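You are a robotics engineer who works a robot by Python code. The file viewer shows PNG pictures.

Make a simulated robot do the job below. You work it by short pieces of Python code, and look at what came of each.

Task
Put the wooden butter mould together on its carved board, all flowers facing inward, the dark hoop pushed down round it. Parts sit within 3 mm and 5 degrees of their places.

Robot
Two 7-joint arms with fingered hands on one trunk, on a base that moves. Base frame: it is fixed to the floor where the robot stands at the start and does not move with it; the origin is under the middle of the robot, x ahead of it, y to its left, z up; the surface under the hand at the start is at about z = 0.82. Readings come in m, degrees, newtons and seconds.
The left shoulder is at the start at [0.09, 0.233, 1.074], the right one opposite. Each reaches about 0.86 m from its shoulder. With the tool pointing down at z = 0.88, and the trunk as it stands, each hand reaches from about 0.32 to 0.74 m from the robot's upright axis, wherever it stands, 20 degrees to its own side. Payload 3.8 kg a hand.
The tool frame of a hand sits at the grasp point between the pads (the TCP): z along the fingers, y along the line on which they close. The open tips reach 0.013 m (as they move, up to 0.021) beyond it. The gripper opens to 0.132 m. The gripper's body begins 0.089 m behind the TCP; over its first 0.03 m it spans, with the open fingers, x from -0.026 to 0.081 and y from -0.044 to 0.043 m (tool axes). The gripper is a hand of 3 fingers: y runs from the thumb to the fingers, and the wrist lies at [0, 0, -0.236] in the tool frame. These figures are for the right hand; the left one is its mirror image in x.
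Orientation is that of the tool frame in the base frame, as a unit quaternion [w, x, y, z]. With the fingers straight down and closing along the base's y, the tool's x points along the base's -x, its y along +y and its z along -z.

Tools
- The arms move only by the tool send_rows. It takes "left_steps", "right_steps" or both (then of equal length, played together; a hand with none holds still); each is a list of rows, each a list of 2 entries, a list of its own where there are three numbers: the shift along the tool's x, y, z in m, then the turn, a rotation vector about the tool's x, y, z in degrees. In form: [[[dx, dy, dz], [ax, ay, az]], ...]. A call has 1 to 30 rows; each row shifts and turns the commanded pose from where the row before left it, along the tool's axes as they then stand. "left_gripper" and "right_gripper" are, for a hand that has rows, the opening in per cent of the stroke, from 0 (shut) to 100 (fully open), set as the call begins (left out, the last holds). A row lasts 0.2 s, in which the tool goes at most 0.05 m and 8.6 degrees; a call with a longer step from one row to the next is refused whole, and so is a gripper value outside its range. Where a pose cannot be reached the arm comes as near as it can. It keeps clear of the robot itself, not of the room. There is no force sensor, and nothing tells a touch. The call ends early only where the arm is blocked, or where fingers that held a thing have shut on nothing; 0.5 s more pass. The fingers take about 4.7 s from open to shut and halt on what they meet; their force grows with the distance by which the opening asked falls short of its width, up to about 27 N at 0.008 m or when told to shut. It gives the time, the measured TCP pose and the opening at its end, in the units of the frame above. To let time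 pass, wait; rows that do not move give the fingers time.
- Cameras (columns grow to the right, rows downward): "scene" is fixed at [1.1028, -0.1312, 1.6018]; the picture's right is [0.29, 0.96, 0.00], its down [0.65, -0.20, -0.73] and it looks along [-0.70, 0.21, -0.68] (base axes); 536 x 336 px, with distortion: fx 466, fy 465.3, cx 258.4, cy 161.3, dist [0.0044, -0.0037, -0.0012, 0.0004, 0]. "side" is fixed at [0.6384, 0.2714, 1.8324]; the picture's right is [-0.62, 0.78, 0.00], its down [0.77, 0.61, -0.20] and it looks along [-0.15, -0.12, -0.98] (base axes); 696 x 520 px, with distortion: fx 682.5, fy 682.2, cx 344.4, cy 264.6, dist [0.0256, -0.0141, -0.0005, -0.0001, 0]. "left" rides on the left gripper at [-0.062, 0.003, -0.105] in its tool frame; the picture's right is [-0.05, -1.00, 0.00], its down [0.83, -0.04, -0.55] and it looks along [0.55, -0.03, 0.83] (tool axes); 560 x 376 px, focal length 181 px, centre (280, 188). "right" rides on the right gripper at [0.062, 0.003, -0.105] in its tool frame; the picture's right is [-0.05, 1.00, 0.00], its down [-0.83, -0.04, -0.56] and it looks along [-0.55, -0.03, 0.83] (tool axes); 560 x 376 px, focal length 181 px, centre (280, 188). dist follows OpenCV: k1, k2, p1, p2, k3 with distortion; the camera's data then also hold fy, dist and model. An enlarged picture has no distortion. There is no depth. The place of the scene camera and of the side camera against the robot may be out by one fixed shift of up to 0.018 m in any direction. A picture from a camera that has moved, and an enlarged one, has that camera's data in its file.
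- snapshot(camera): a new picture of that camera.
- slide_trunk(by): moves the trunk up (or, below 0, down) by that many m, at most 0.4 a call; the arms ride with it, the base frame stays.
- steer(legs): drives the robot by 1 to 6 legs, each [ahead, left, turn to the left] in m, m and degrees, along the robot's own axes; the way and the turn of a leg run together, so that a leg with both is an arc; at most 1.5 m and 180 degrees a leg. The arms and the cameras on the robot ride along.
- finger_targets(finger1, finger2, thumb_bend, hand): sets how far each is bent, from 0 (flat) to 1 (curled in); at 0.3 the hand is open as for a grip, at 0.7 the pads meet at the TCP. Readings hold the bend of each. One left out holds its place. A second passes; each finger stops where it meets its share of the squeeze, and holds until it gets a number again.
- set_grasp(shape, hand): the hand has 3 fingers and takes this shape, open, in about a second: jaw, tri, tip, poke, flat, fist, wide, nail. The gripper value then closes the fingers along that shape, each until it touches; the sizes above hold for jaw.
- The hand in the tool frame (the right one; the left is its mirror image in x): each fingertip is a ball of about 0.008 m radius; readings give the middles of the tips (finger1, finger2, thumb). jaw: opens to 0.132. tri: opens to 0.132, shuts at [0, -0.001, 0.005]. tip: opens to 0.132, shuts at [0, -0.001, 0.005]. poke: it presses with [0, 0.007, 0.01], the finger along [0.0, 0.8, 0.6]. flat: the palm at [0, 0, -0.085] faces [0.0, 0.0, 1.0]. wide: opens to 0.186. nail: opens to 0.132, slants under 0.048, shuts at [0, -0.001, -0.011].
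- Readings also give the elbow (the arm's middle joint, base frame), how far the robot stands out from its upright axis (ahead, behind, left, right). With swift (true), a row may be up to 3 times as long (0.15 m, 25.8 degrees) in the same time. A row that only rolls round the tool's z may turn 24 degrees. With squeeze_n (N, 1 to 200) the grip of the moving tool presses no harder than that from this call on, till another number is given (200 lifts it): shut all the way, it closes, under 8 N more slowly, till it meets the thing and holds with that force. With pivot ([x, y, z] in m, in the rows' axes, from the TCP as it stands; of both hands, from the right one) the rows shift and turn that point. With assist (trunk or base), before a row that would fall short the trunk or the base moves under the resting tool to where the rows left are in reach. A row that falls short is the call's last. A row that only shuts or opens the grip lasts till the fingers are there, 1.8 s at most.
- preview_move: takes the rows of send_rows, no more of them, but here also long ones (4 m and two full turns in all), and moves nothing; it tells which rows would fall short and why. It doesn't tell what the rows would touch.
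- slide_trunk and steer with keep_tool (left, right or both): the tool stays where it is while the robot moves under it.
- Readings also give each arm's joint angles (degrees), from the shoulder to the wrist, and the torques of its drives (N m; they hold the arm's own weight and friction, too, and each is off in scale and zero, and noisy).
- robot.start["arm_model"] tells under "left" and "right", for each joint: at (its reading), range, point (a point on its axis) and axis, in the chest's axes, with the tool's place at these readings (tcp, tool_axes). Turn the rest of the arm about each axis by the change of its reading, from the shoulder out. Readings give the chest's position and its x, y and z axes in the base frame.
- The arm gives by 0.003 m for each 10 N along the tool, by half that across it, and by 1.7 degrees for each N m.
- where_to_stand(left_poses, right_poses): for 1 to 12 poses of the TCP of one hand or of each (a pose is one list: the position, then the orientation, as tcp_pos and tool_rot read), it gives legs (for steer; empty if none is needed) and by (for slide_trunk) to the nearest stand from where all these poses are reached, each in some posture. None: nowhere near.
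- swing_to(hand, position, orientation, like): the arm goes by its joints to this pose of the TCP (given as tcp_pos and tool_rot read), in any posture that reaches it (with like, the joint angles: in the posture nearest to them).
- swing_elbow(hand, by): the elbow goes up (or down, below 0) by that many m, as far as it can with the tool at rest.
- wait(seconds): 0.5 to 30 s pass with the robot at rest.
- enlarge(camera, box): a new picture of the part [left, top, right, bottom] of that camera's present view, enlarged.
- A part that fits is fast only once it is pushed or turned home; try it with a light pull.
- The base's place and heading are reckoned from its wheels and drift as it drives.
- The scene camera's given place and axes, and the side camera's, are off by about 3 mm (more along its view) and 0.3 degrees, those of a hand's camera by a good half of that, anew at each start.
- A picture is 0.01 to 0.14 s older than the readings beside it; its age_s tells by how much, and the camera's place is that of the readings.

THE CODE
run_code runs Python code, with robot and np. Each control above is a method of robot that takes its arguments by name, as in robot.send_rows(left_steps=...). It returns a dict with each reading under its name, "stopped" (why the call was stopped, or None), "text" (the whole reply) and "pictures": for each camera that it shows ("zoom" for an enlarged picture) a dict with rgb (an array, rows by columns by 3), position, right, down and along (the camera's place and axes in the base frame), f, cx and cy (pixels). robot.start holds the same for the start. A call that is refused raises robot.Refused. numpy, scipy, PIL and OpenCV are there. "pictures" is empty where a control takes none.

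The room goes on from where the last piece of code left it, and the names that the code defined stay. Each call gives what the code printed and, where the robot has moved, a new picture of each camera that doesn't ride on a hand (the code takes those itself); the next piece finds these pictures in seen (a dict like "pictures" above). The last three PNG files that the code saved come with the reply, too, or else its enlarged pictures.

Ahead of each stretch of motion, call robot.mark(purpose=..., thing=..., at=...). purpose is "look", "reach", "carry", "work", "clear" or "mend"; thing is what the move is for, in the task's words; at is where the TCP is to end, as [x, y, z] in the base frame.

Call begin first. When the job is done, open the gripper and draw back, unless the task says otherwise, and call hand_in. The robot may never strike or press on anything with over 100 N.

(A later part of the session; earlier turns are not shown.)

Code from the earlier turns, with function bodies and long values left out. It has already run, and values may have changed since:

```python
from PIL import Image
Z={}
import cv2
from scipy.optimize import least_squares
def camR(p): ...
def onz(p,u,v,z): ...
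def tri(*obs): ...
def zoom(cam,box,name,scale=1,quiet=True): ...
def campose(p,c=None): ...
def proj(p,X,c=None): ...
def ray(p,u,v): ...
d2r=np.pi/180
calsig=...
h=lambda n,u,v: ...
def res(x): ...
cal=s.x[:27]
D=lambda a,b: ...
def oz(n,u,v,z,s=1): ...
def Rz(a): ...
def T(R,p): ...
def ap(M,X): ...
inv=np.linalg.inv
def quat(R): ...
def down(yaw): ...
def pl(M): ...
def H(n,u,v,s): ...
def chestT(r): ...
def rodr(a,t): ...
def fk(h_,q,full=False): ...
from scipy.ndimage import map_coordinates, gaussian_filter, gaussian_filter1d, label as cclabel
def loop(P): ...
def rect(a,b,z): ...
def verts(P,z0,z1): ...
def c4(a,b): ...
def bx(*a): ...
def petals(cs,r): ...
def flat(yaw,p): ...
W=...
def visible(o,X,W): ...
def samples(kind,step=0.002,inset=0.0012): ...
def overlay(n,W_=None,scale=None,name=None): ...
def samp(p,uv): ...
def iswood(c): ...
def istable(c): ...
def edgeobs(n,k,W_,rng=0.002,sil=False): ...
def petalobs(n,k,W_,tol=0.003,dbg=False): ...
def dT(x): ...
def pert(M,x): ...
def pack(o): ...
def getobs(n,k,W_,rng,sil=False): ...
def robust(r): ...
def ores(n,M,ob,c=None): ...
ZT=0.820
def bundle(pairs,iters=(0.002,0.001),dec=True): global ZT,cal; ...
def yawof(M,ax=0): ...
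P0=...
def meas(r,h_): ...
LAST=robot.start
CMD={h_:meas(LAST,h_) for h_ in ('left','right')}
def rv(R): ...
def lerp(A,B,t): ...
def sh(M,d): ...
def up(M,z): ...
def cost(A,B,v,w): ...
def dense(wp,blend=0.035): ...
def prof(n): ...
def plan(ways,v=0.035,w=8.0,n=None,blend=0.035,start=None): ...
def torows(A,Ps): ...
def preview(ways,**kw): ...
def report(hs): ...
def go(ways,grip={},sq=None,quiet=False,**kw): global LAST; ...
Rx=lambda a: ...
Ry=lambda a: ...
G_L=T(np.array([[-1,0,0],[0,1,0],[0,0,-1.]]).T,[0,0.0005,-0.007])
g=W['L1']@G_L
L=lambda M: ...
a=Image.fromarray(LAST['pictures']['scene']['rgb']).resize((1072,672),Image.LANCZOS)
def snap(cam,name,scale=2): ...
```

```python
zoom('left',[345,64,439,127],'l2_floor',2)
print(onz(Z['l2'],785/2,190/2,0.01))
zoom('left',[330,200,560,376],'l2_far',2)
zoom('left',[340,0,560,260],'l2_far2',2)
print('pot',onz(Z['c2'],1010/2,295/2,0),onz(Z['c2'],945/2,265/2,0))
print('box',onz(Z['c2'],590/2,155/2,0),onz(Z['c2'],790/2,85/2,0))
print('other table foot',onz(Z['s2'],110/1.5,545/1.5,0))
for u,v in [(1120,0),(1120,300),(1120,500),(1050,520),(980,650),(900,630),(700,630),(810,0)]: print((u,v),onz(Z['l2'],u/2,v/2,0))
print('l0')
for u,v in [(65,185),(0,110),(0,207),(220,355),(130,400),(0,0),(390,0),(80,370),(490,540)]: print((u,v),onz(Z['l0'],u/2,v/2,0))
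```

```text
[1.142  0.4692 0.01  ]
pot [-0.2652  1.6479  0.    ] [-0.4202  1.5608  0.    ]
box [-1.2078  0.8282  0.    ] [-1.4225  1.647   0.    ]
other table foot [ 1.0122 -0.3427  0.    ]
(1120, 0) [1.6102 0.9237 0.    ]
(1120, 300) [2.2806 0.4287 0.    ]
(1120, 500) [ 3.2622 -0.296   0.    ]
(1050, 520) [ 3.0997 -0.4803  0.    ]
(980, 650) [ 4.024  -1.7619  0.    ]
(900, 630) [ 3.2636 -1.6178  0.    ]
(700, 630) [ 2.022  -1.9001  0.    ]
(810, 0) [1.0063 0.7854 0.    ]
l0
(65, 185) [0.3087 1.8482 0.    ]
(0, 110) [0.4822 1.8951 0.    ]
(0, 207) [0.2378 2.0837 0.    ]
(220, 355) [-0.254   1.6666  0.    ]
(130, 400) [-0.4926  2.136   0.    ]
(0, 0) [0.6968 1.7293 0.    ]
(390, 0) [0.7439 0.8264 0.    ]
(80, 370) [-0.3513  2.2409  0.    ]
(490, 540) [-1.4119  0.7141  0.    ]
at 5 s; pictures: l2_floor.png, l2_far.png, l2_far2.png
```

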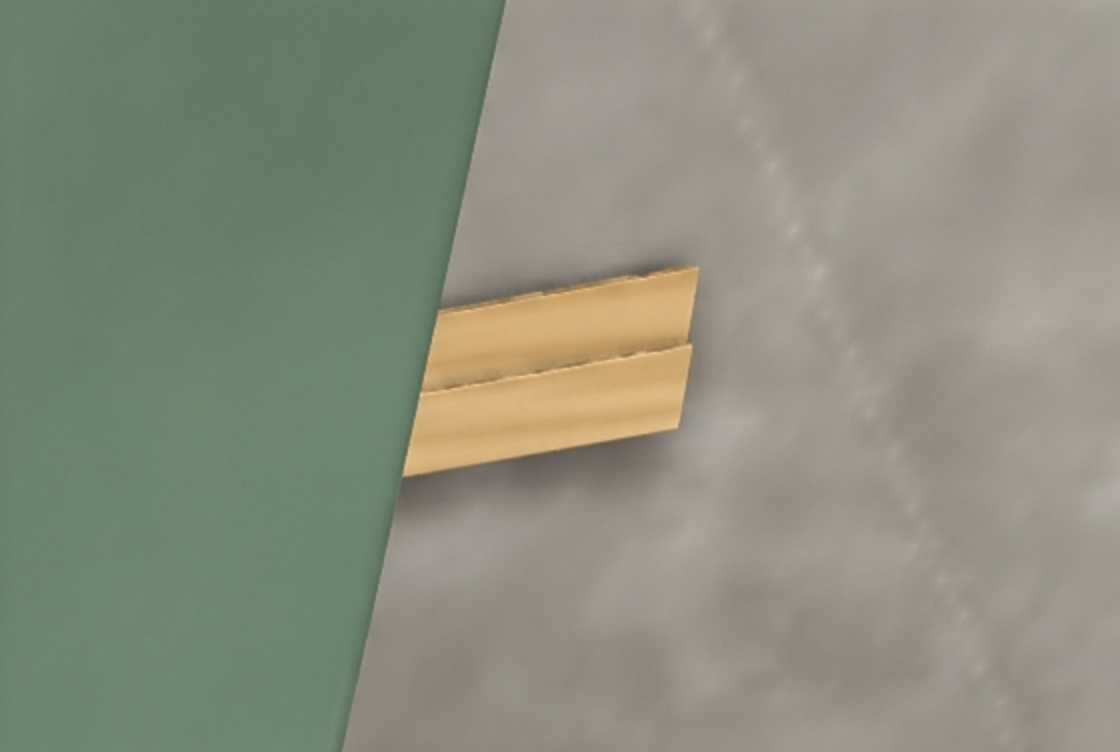

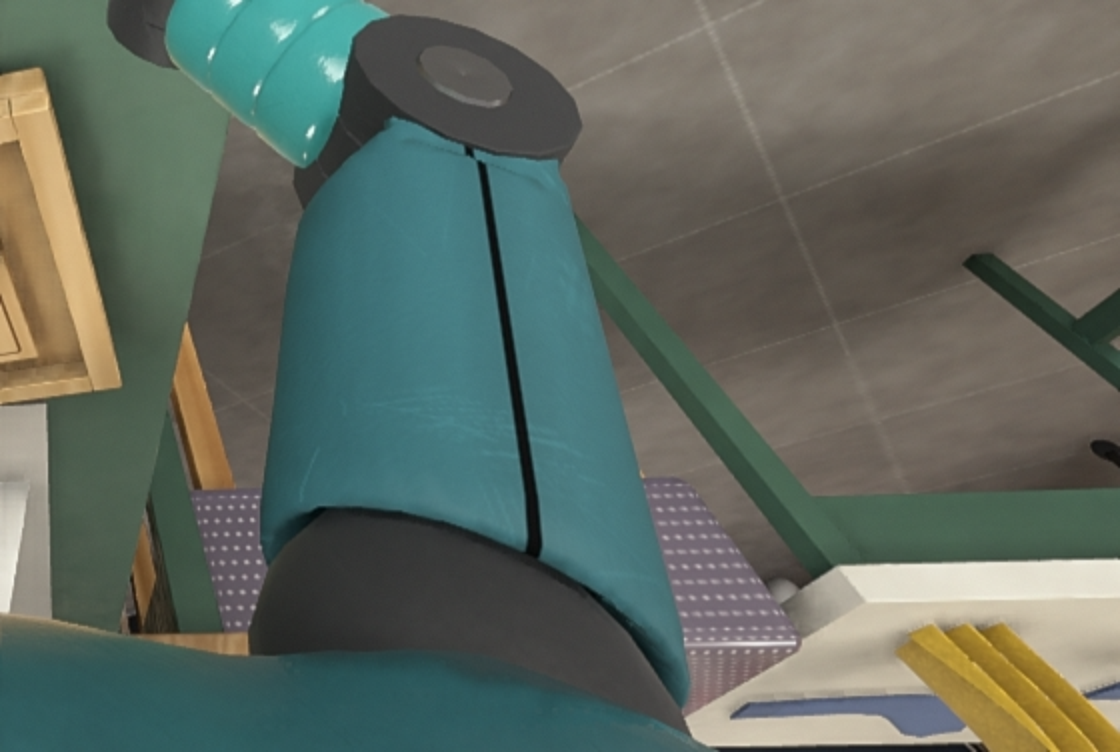

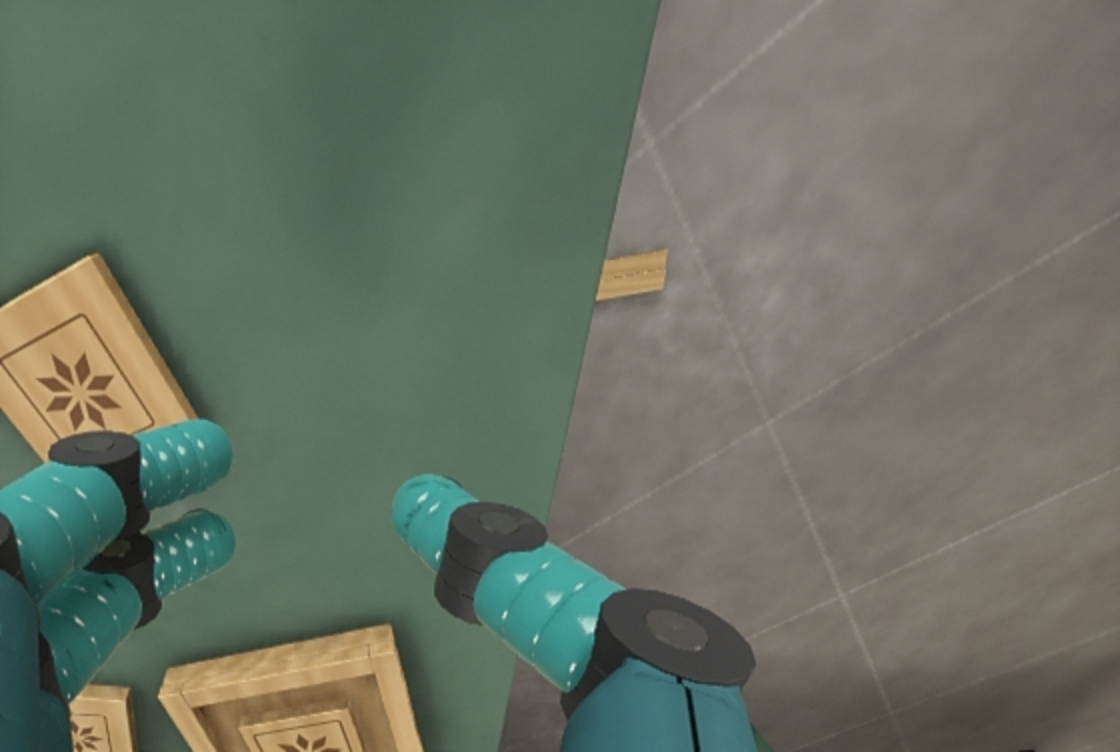

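```python
a=oz('l2_floor',699,267,.012,2);b=oz('l2_floor',679,428,.017,2);c=oz('l2_floor',403,477,.017,2);d=oz('l2_floor',438,316,.012,2)
print(a,b,c,d,np.linalg.norm(a-b))
u=(a-d+b-c);u[2]=0;u/=np.linalg.norm(u);cen=(a+b)/2-0.075*u;print(cen,np.degrees(np.arctan2(u[1],u[0])))
zz=np.array([-u[1],u[0],0]);yy=np.array([0,0,-1.])
W['L1']=T(np.array([np.cross(yy,zz),yy,zz]).T,[*(cen+zz*.03)[:2],0.006])
overlay('l2_floor')
for h_ in ('left','right'):
  for yaw in (103,-77):
    for z in (0.013,0.06,0.12,0.2):
        print(h_,yaw,z,robot.where_to_stand(**{h_+'_poses':[pl(T(down(yaw),[cen[0],cen[1],z]))]})['text'].replace('\n',' '))
```

```text
[1.1724 0.5152 0.012 ] [1.1964 0.4603 0.017 ] [1.0928 0.4171 0.017 ] [1.0779 0.4755 0.012 ] 0.060154371515912367
[1.1152 0.4588 0.0145] 22.70801552296962
left 103 0.013 legs: [[0.9, 0.15, 0.0]] by: -0.3
left 103 0.06 legs: [[0.9, 0.15, 0.0]] by: -0.3
left 103 0.12 legs: [[0.9, 0.15, 0.0]] by: -0.3
left 103 0.2 legs: [[0.9, 0.15, 0.0]] by: -0.3
left -77 0.013 legs: [[0.9, 0.15, 0.0]] by: -0.3
left -77 0.06 legs: [[0.9, 0.15, 0.0]] by: -0.3
left -77 0.12 legs: [[0.9, 0.15, 0.0]] by: -0.3
left -77 0.2 legs: [[0.9, 0.15, 0.0]] by: -0.3
right 103 0.013 legs: [[0.9, 0.75, 0.0]] by: -0.3
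right 103 0.06 legs: [[0.825, 0.75, 0.0]] by: -0.3
right 103 0.12 legs: [[0.675, 0.825, 0.0]] by: -0.3
right 103 0.2 legs: [[0.825, 0.75, 0.0]] by: -0.2
right -77 0.013 legs: [[0.9, 0.75, 0.0]] by: -0.3
right -77 0.06 legs: [[0.825, 0.75, 0.0]] by: -0.3
right -77 0.12 legs: [[0.675, 0.825, 0.0]] by: -0.3
right -77 0.2 legs: [[0.9, 0.3, 0.0], [0.0, 0.0, 15.0]] by: -0.3
at 5 s; pictures: scene, side, o_l2_floor.png
```

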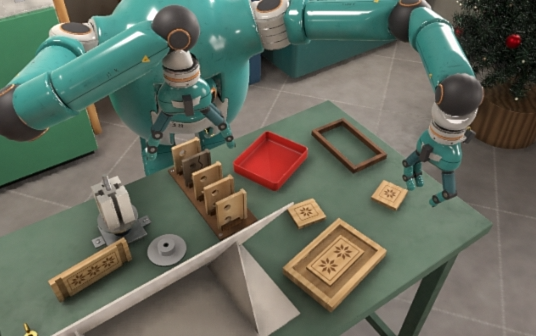

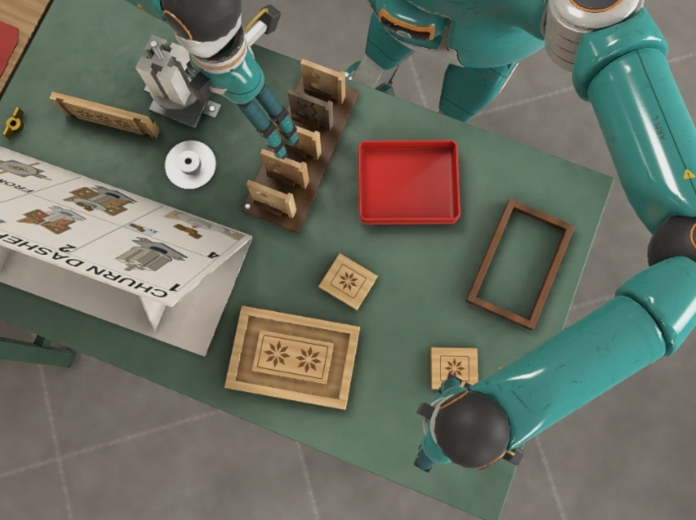

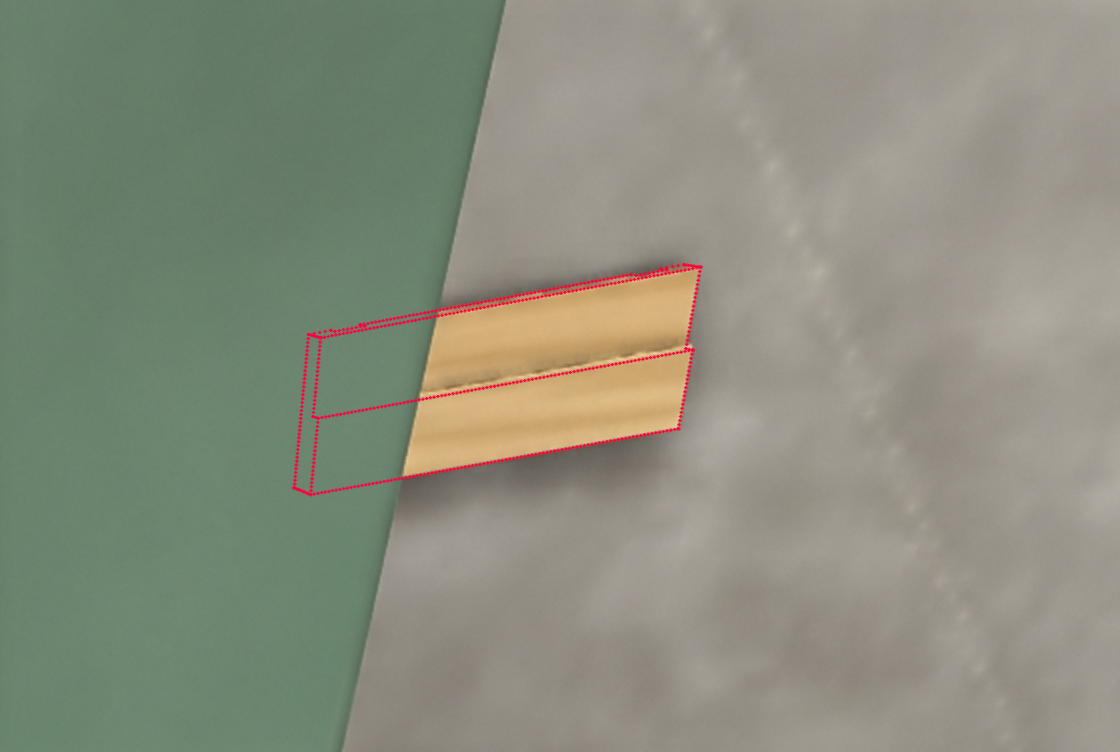

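```python
zoom('left',[140,75,270,180],'l2_eA',2);zoom('left',[220,210,335,305],'l2_B',2);zoom('left',[0,25,135,170],'l2_hp',2)
L1floor=W['L1'].copy();W['L1']=T(Rz(99.91),[0.5837,0.3972,0.8806])
P0+=[('l2_eA','EA'),('l2_B','B'),('l2_hp','HP')]
s,obs=bundle(P0,(0.003,0.0015,0.001))
g=W['L2']@G_L
lt=T(down(120),[0.42,0.33,1.02])
preview({'left':[up(CMD['left'],.04),lt]})
preview({'right':[up(g,.145),up(g,.04),g]})
robot.mark(purpose='clear',thing='place where the fallen long side stood',at=L(lt))
go({'left':[lt]})
robot.mark(purpose='reach',thing='second long side of the butter mould',at=L(g))
go({'right':[up(g,.145),up(g,.04)]},grip={'right':28},blend=0.05,n=16)
snap('right','r3');overlay('r3')
```

```text
ZT 0.8206856783621966 0.0011764869582868303 cost 93.19674931912122
[0.0034 0.0131 0.0033] [[-0.     -0.0012  0.0002  0.0004 -0.0003 -0.0032]
 [ 0.0018  0.0004 -0.0019 -0.0006  0.0023  0.0011]
 [-0.0001  0.0012  0.003   0.0036  0.0029  0.0032]
 [-0.0017 -0.0002 -0.0009 -0.0029 -0.0012 -0.0001]]
B [0.6371 0.1854 0.8407] 118.42 [0.0003 0.0002 0.0014]
EA [0.503  0.3791 0.8257] 127.76 [0.0001 0.0001 0.0027]
EB [0.4988 0.1776 0.8257] 96.99 [0.0003 0.0002 0.0031]
HP [0.3154 0.3631 0.8347] 14.22 [0.0002 0.0003 0.0027]
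L1 [0.5831 0.396  0.8807] 99.92 [0.0001 0.0002 0.002 ]
L2 [ 0.5318 -0.2709  0.8807] -66.44 [0.0008 0.0004 0.0018]
7 rows: every row is in reach
left fingertips at the last pose, as now bent (base frame): [[0.417, 0.359, 1.015], [0.396, 0.347, 1.015], [0.433, 0.307, 1.016]]
9 rows: every row is in reach
right fingertips at the last pose, as now bent (base frame): [[0.595, -0.229, 0.869], [0.605, -0.251, 0.869], [0.463, -0.3, 0.87]]
11 rows
t 8.2 stopped None chest [0.0442, 0.0006, 1.0605]
left [0.4186 0.3287 1.0205] err mm [-1.4 -1.3  0.5] deg [-0.19 -0.17 -0.09] w 0.0369 
  tips [[-0.0114, 0.026, 0.0054], [0.0116, 0.026, 0.0048], [0.0006, -0.0278, 0.0046]] q [126.2, 99.3, -71.3, 113.7, -65.3, 103.8, -13.5] 
  tau [8.31, 0.21, 4.84, -1.71, -0.11, 0.1, 0.14] elbow [0.2011, 0.5182, 1.1731]
16 rows
t 11.8 stopped None chest [0.0441, 0.0005, 1.0614]
right [ 0.5326 -0.2698  0.9131] err mm [ 0.2984  0.8629 -0.5857] deg [-0.06 -0.1   0.11] w 0.0374 
  tips [[0.0126, 0.0271, 0.0044], [-0.0119, 0.0268, 0.0048], [0.0002, -0.0273, 0.0043]] q [113.5, 78.1, -73.5, 98.5, 101.1, -92.5, 23.2] 
  tau [9.42, 2.39, 8.7, -1.39, -0.11, 0.06, -0.13] elbow [0.3101, -0.4696, 1.1298]
at 12 s; pictures: scene, side, l2_hp.png, r3.png, o_r3.png
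```

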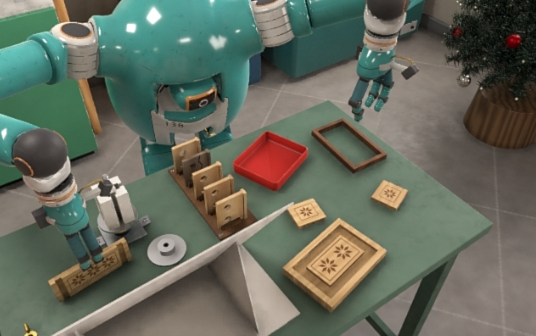

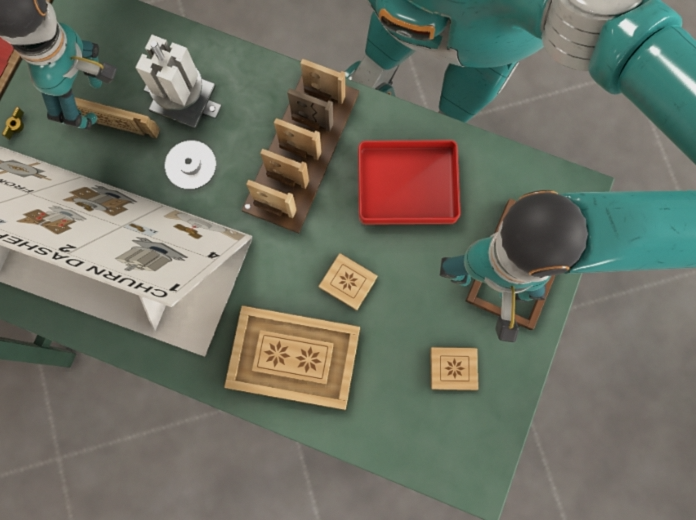

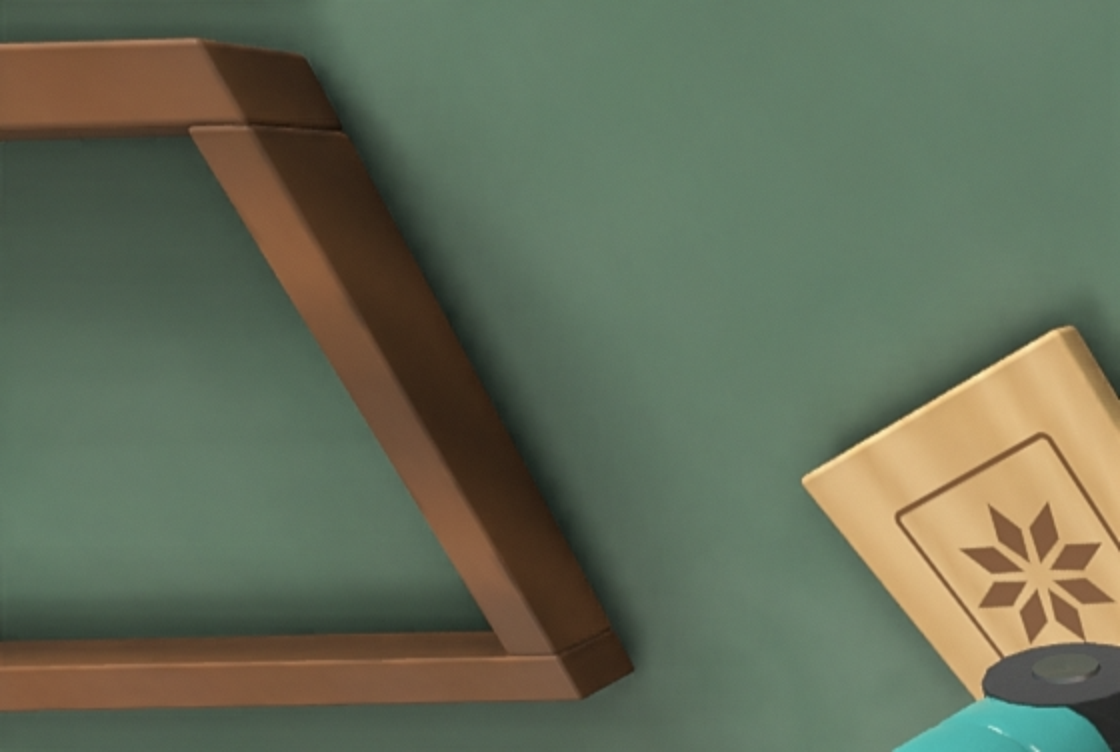

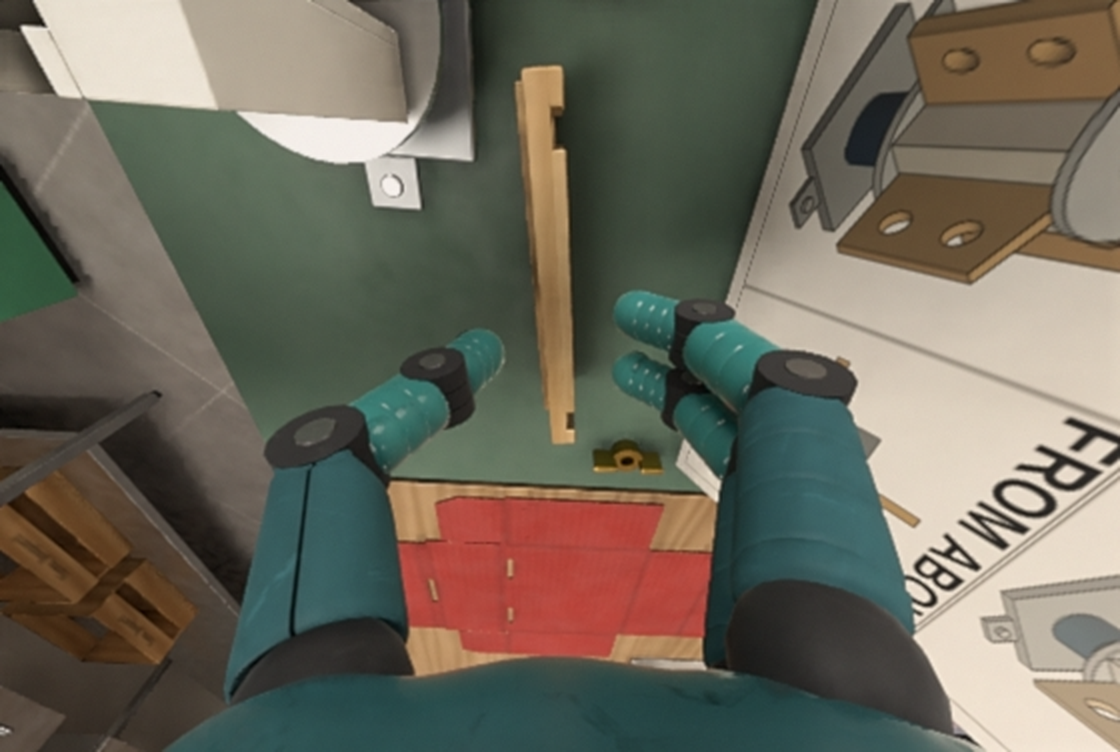

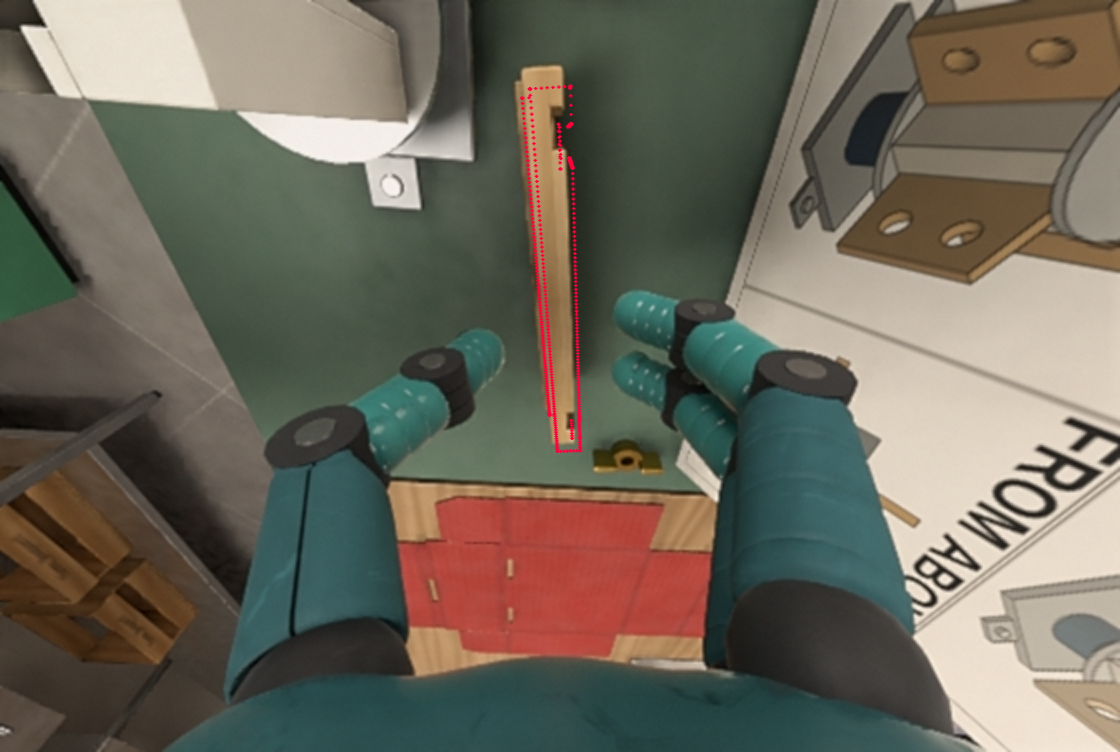

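```python
def tipcircle(n,h_,r=None,Wd=None,scale=2):
    r=r or LAST;p=Z[n];overlay(n,Wd if Wd is not None else {},scale=scale);im=np.array(Image.open('o_'+n+'.png'));o,R=campose(p)
    for t in ap(meas(r,h_),r[h_+'_fingertips']):
        d=t-o;dl=np.linalg.norm(d);d/=dl;a=np.cross(d,[0.3,0.5,1]);a/=np.linalg.norm(a);b=np.cross(d,a)
        X=np.array([t+0.008*(np.cos(k)*a+np.sin(k)*b) for k in np.linspace(0,6.28,40)])
        for u,v in (proj(p,X)+.5)*scale-.5: cv2.circle(im,(int(u*16),int(v*16)),16,(255,255,0),-1,cv2.LINE_AA,4)
    Image.fromarray(im).save('o_'+n+'.png')
R3=LAST
zoom('right',[200,20,350,125],'r3a',2);zoom('right',[200,125,350,230],'r3b',2)
zoom('left',[200,125,350,230],'l3b',2)
zoom('scene',[40,225,130,281],'c3r',2);zoom('scene',[325,75,415,131],'c3l',2)
snap('left','l3')
tipcircle('r3b','right',Wd=W);tipcircle('c3r','right',Wd=W);tipcircle('c3l','left')
```

```text
at 12 s; pictures: o_r3b.png, o_c3r.png, o_c3l.png
```

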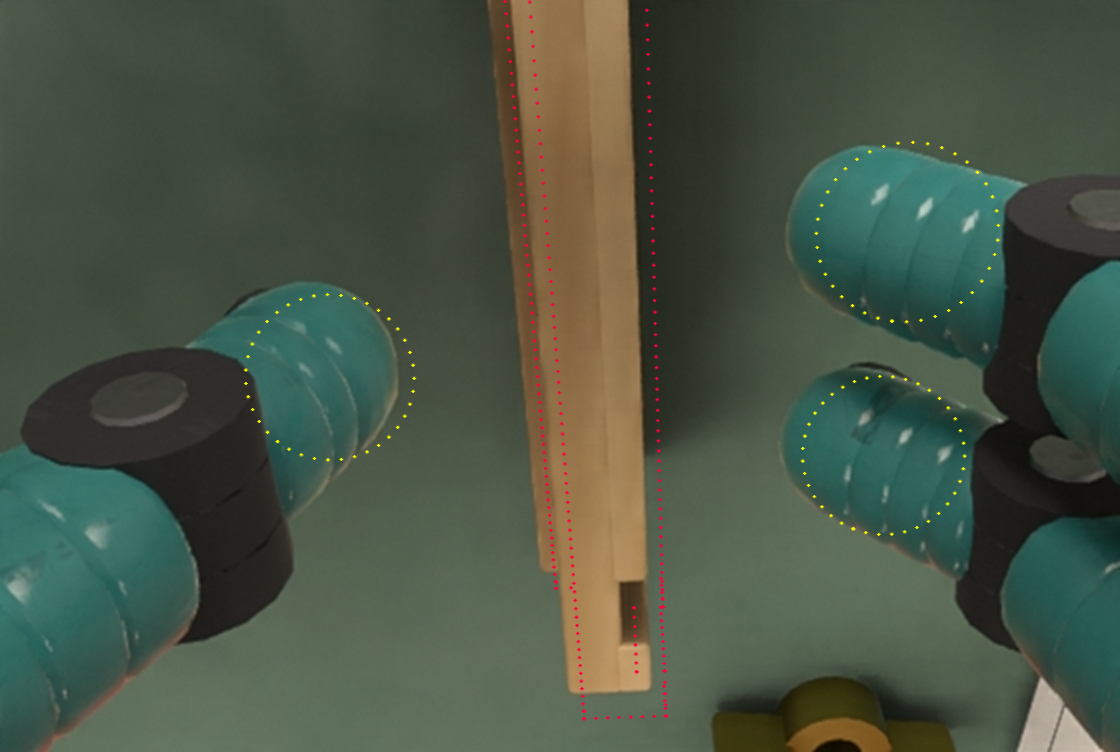

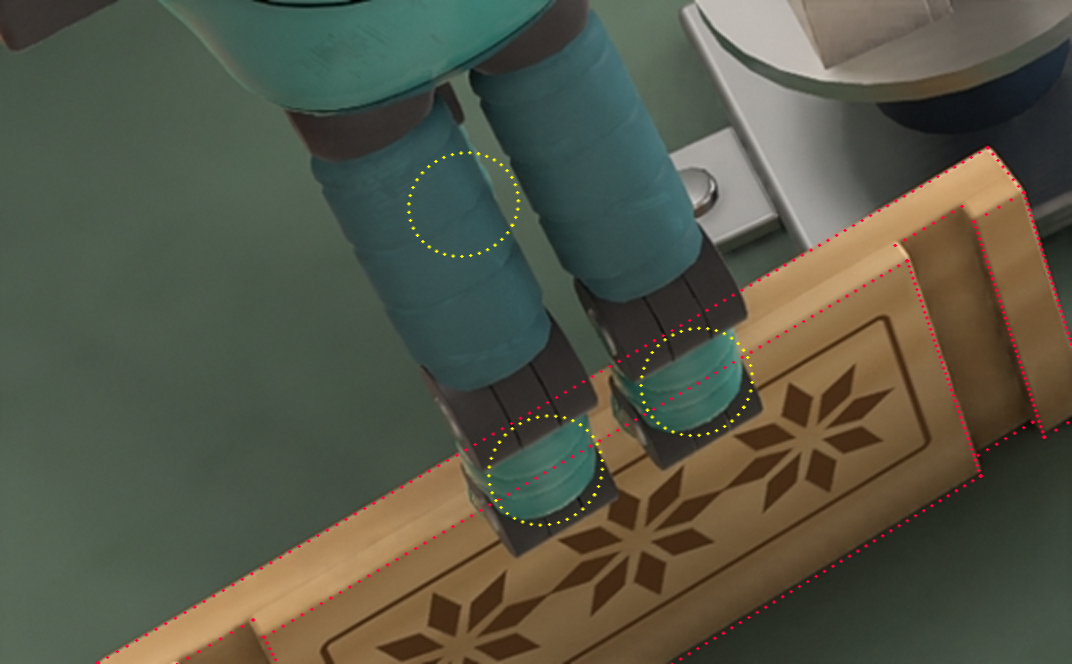

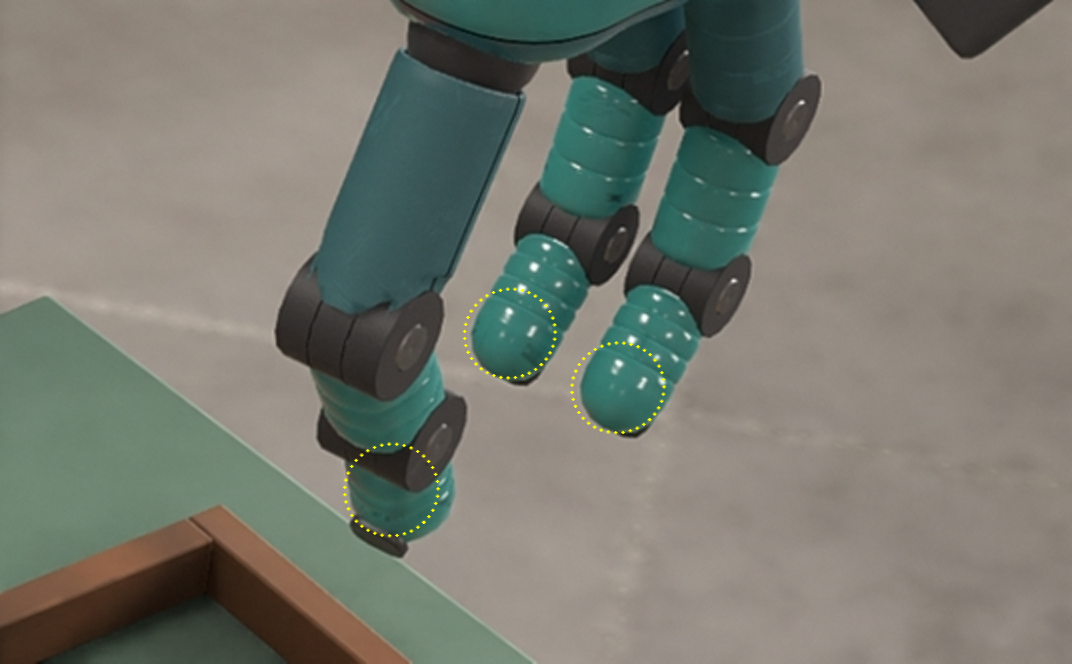

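```python
def teal(c): return (c[...,2]-c[...,0])/(c[...,1]+5)
def tipobs(n,h_,r,which=(0,1,2),span=70,rng=0.004):
    p=Z[n];o,R=campose(p);M=meas(r,h_);out=[]
    for i in which:
        tt=np.array(r[h_+'_fingertips'][i]);t=ap(M,tt);c=proj(p,t)[0];ppm=p['f']/((t-o)@R[:,2])
        dirv=proj(p,ap(M,tt+np.array([0,-0.8*np.sign(tt[1]),0.6])*0.002))[0]-c;a0=np.arctan2(dirv[1],dirv[0])
        for a in a0+np.linspace(-span,span,15)*d2r:
            e=np.array([np.cos(a),np.sin(a)]);s=np.arange((0.008-rng)*ppm,(0.008+rng)*ppm,0.5)
            col=samp(p,c+s[:,None]*e);g=-gaussian_filter1d(teal(col),2,order=1);j=g.argmax()
            if 8<j<len(s)-9 and teal(col[j-8])>0.3 and teal(col[j+8])<0.15: out.append((tt,c+s[j]*e,i))
    return out
HPOSE={}  # picture -> (pose key, reading)
for n in ['l_eA','l_eB','l_hp']: HPOSE[n]='l0'
for n in ['r_eA','r_L2']: HPOSE[n]='r0'
for n in ['l2_eA','l2_B','l2_hp']: HPOSE[n]='l2'
for n in ['r3a','r3b']: HPOSE[n]='r3'
zoom('left',[250,0,400,130],'l3e',2);zoom('left',[330,0,520,130],'l3f',2)
HPOSE['l3e']=HPOSE['l3f']=HPOSE['l3b']='l3'
POSE={'l0':meas(robot.start,'left'),'r0':meas(robot.start,'right'),'l2':T(down(190),[0.5824,0.3971,0.9127]),'r3':meas(R3,'right'),'l3':meas(R3,'left')}
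TIP=[('r3b','r3',tipobs('r3b','right',R3)),('l3b','l3',tipobs('l3b','left',R3)),('c3l','l3',tipobs('c3l','left',R3,(0,1),100))]
print([len(t[2]) for t in TIP])
OBS={}
for n,k in P0+[('l3e','EA'),('l3e','EB'),('l3f','EB'),('l3f','B'),('l3b','HP')]:
    o=getobs(n,k,W,0.002)
    if o is not None: OBS[n,k]=o
Wt=dict(W);Wt['L2']=W['L2']@T(np.eye(3),[-0.0048,-0.002,0])
for n in ('r3a','r3b'): OBS[n,'L2']=getobs(n,'L2',Wt,0.0015)
def bundle2(sp=0.001,sr=0.15,calk=1):
    global cal,ZT
    keys=sorted({k for n,k in OBS});pk=sorted(POSE);i0=29+3*len(keys)
    def un(x): return {k:pert(W[k],np.r_[x[29+3*i:31+3*i],x[27],0,0,x[31+3*i]]) for i,k in enumerate(keys)}
    def f(x,det=False):
        Wn=un(x);E={k:pert(POSE[k],x[i0+6*i:i0+6*i+6])@inv(POSE[k]) for i,k in enumerate(pk)}
        r=[x[:27]/calsig/calk,(x[i0:].reshape(-1,6)/np.r_[[sp]*3,[sr*d2r]*3]).ravel(),[x[28]/0.0005]]
        for (n,k),ob in OBS.items():
            r.append(ores(n,inv(E[HPOSE[n]])@Wn[k] if n in HPOSE else Wn[k],ob,x[:27]))
            if det: print(n,k,len(r[-1]),round((r[-1]**2).sum(),1),end='; ')
        for n,k,ob in TIP:
            p=Z[n];o,R=campose(p,x[:27]);M=POSE[k] if n in HPOSE else E[k]@POSE[k]
            t=ap(M,np.array([a[0] for a in ob]));uv=np.array([a[1] for a in ob]);d=np.c_[(uv-[p['cx'],p['cy']])/p['f'],np.ones(len(uv))]@R.T;d/=np.linalg.norm(d,axis=1)[:,None]
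            r.append(robust((np.linalg.norm(np.cross(t-o,d),axis=1)-0.0078-x[28])/0.0005)*0.5)
            if det: print(n,'tips',round((r[-1]**2).sum(),1),end='; ')
        return np.concatenate(r)
    s=least_squares(f,np.r_[cal,np.zeros(i0-27+6*len(pk))],x_scale=1e-3,max_nfev=40);f(s.x,True)
    cal=s.x[:27];W.update(un(s.x));ZT+=s.x[27]
    print('\nZT',ZT,'rtip',s.x[28],'cost',s.cost);print(cal[:3],'\n',cal[3:].reshape(4,6))
    for i,k in enumerate(keys): print(k,W[k][:3,3],yawof(W[k]))
    for i,k in enumerate(pk): print(k,s.x[i0+6*i:i0+6*i+3]*1e3,s.x[i0+6*i+3:i0+6*i+6]/d2r)
bundle2()
overlay('l3');overlay('r3a');tipcircle('r3b','right',Wd=W)
```

```text
[27, 30, 30]
s_board B 831 5.7; s_b1 B 357 4.9; s_b2 B 433 4.9; c_b1 B 449 1.3; c_b2 B 471 4.1; l_eB B 166 3.7; s_eA EA 221 8.4; c_long1 EA 201 7.6; l_eA EA 220 9.0; r_eA EA 213 5.8; s_eB EB 220 20.5; c_eB EB 198 6.5; l_eB EB 220 3.8; r_eA EB 100 3.7; s_L1 L1 469 10.9; c_L1 L1 415 8.1; l_eA L1 152 1.9; r_eA L1 381 17.1; s_L2 L2 497 8.6; c_long2 L2 475 9.4; s_hoop HP 675 6.7; c_hoop HP 741 5.2; l_hp HP 548 2.4; r_L2 L2 300 3.3; l2_eA EA 136 11.8; l2_B B 856 6.8; l2_hp HP 352 6.9; l3e EA 149 6.2; l3e EB 104 2.3; l3f EB 103 2.6; l3f B 497 2.3; l3b HP 215 2.2; r3a L2 155 1.6; r3b L2 185 2.2; r3b tips 4.4; l3b tips 7.7; c3l tips 4.6; 
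ZT 0.8206504551799088 rtip 5.777367183635181e-05 cost 127.63561040147873
[0.0032 0.0137 0.0032] 
 [[-0.0002 -0.0012  0.0002  0.0005  0.0002 -0.0033]
 [ 0.002   0.0004 -0.0015 -0.0004  0.0023  0.0011]
 [ 0.0002  0.0008  0.003  -0.0014  0.0007  0.0009]
 [ 0.0001  0.0009 -0.0004 -0.0018 -0.0001  0.0001]]
B [0.6365 0.1862 0.8407] 118.42
EA [0.5024 0.3799 0.8257] 127.76
EB [0.4982 0.1784 0.8257] 97.03
HP [0.3147 0.3639 0.8347] 14.15
L1 [0.5826 0.3968 0.8806] 99.88
L2 [ 0.5313 -0.2699  0.8807] -66.44
l0 [0.9786 0.6454 0.7589] [-0.0751  0.0015 -0.0858]
l2 [-0.8818  1.1262 -0.9804] [ 0.0976 -0.0513  0.0423]
l3 [0.7938 1.0758 0.3426] [-0.0152  0.1836 -0.0024]
r0 [-1.7185 -1.0176 -0.3211] [-0.0582 -0.0818 -0.0284]
r3 [ 0.7775 -2.0394  0.1495] [-0.0256 -0.0609  0.0098]
at 12 s; pictures: o_l3.png, o_r3a.png, o_r3b.png
```

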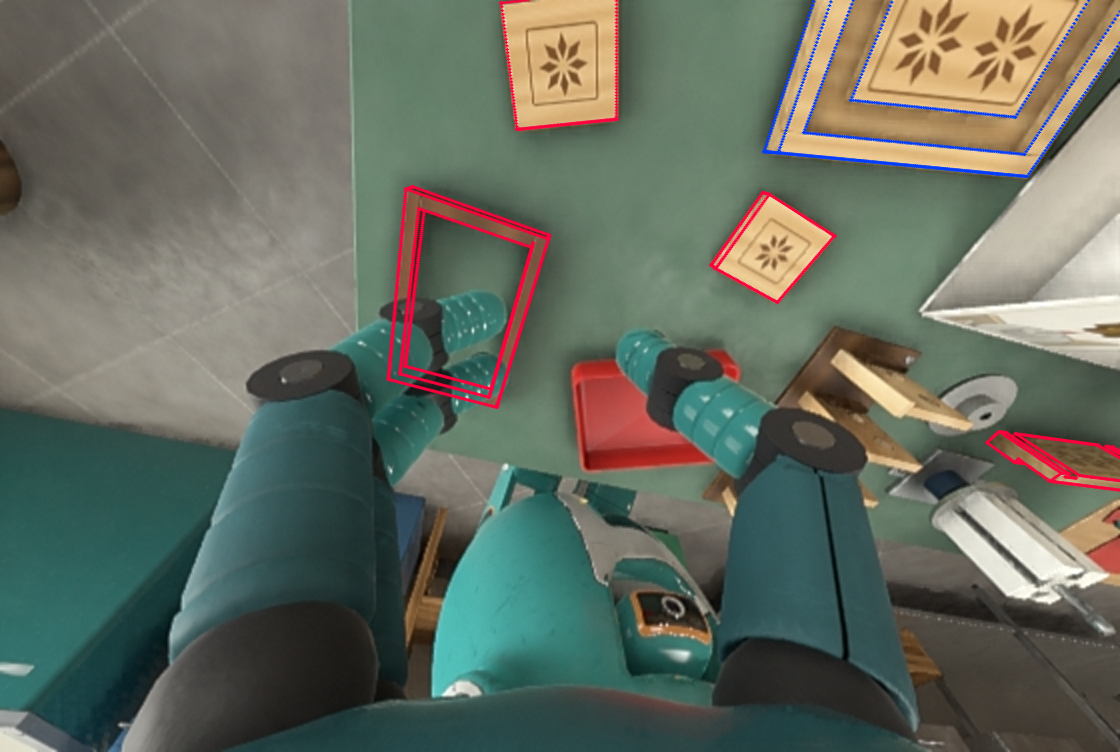

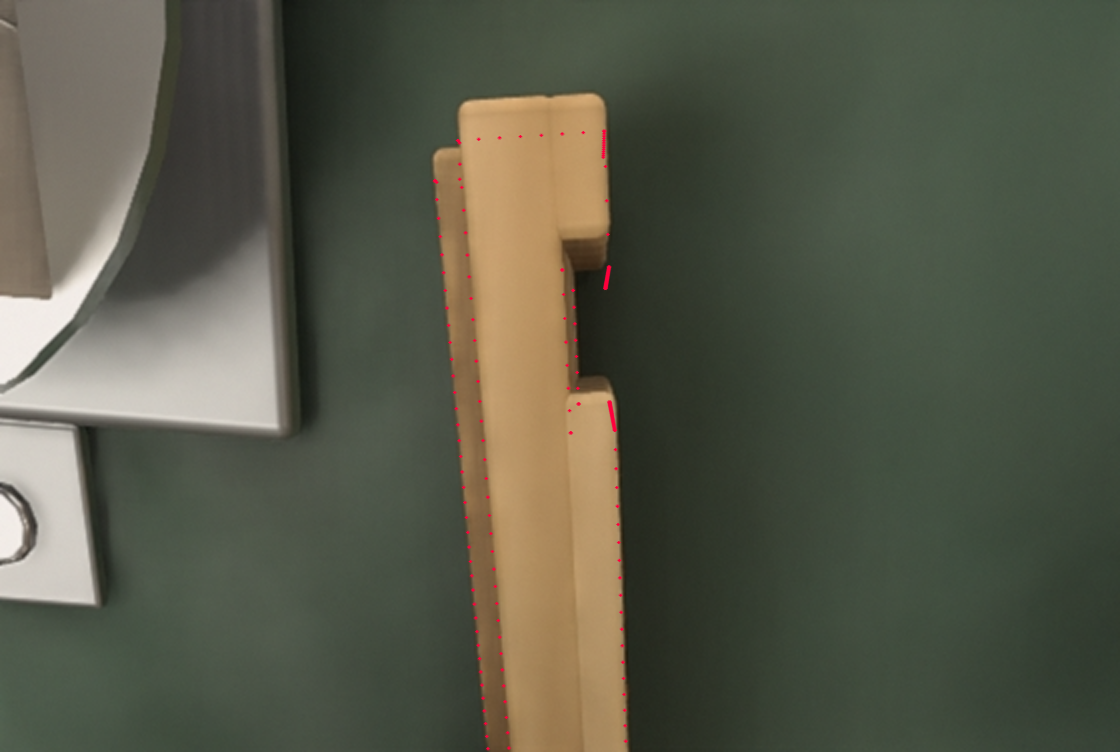

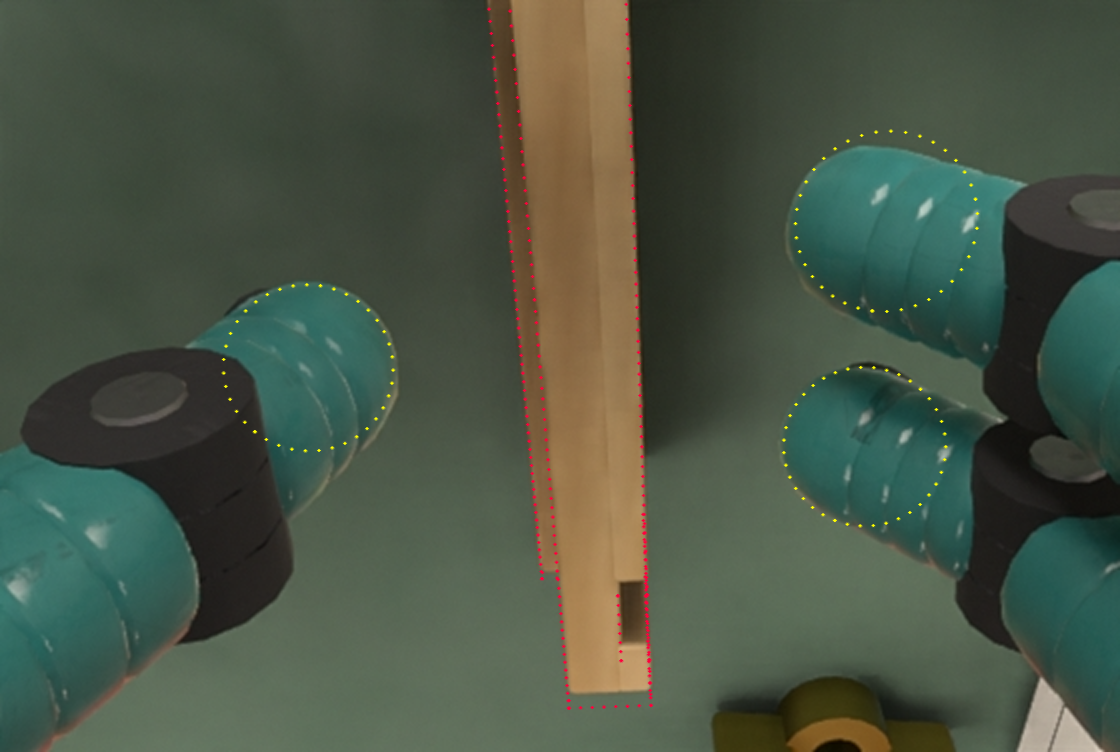

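```python
W['L1']=L1floor.copy()
g=W['L2']@T(np.eye(3),[-0.002,0,0])@G_L
go({'right':[g]},grip={'right':20},v=0.015,quiet=True)
def grip(h_,val,sq=None):
    global LAST
    a={h_+'_steps':[[[0,0,0],[0,0,0]]],h_+'_gripper':float(val)}
    if sq: a['squeeze_n']=sq
    LAST=robot.send_rows(**a);report([h_])
grip('right',0,20)
zoom('right',[160,0,400,250],'r4',2);zoom('scene',[42,238,142,305],'c4',2)
overlay('r4');overlay('c4')
```

```text
t 14.4 stopped None chest [0.0441, 0.0005, 1.0614]
right [ 0.5319 -0.2662  0.8745] err mm [0.9723 1.6606 0.8495] deg [-0.06 -0.1   0.1 ] w 0.0079 
  tips [[0.0118, 0.0114, 0.0048], [-0.0123, 0.0112, 0.0045], [-0.0004, -0.0122, 0.0038]] q [109.4, 77.4, -74.4, 100.2, 98.3, -88.3, 24.3] 
  tau [9.32, 3.01, 8.93, -0.9, -0.17, 0.1, -0.05] elbow [0.3075, -0.469, 1.115]
at 14 s; pictures: scene, side, c4.png, o_r4.png, o_c4.png
```

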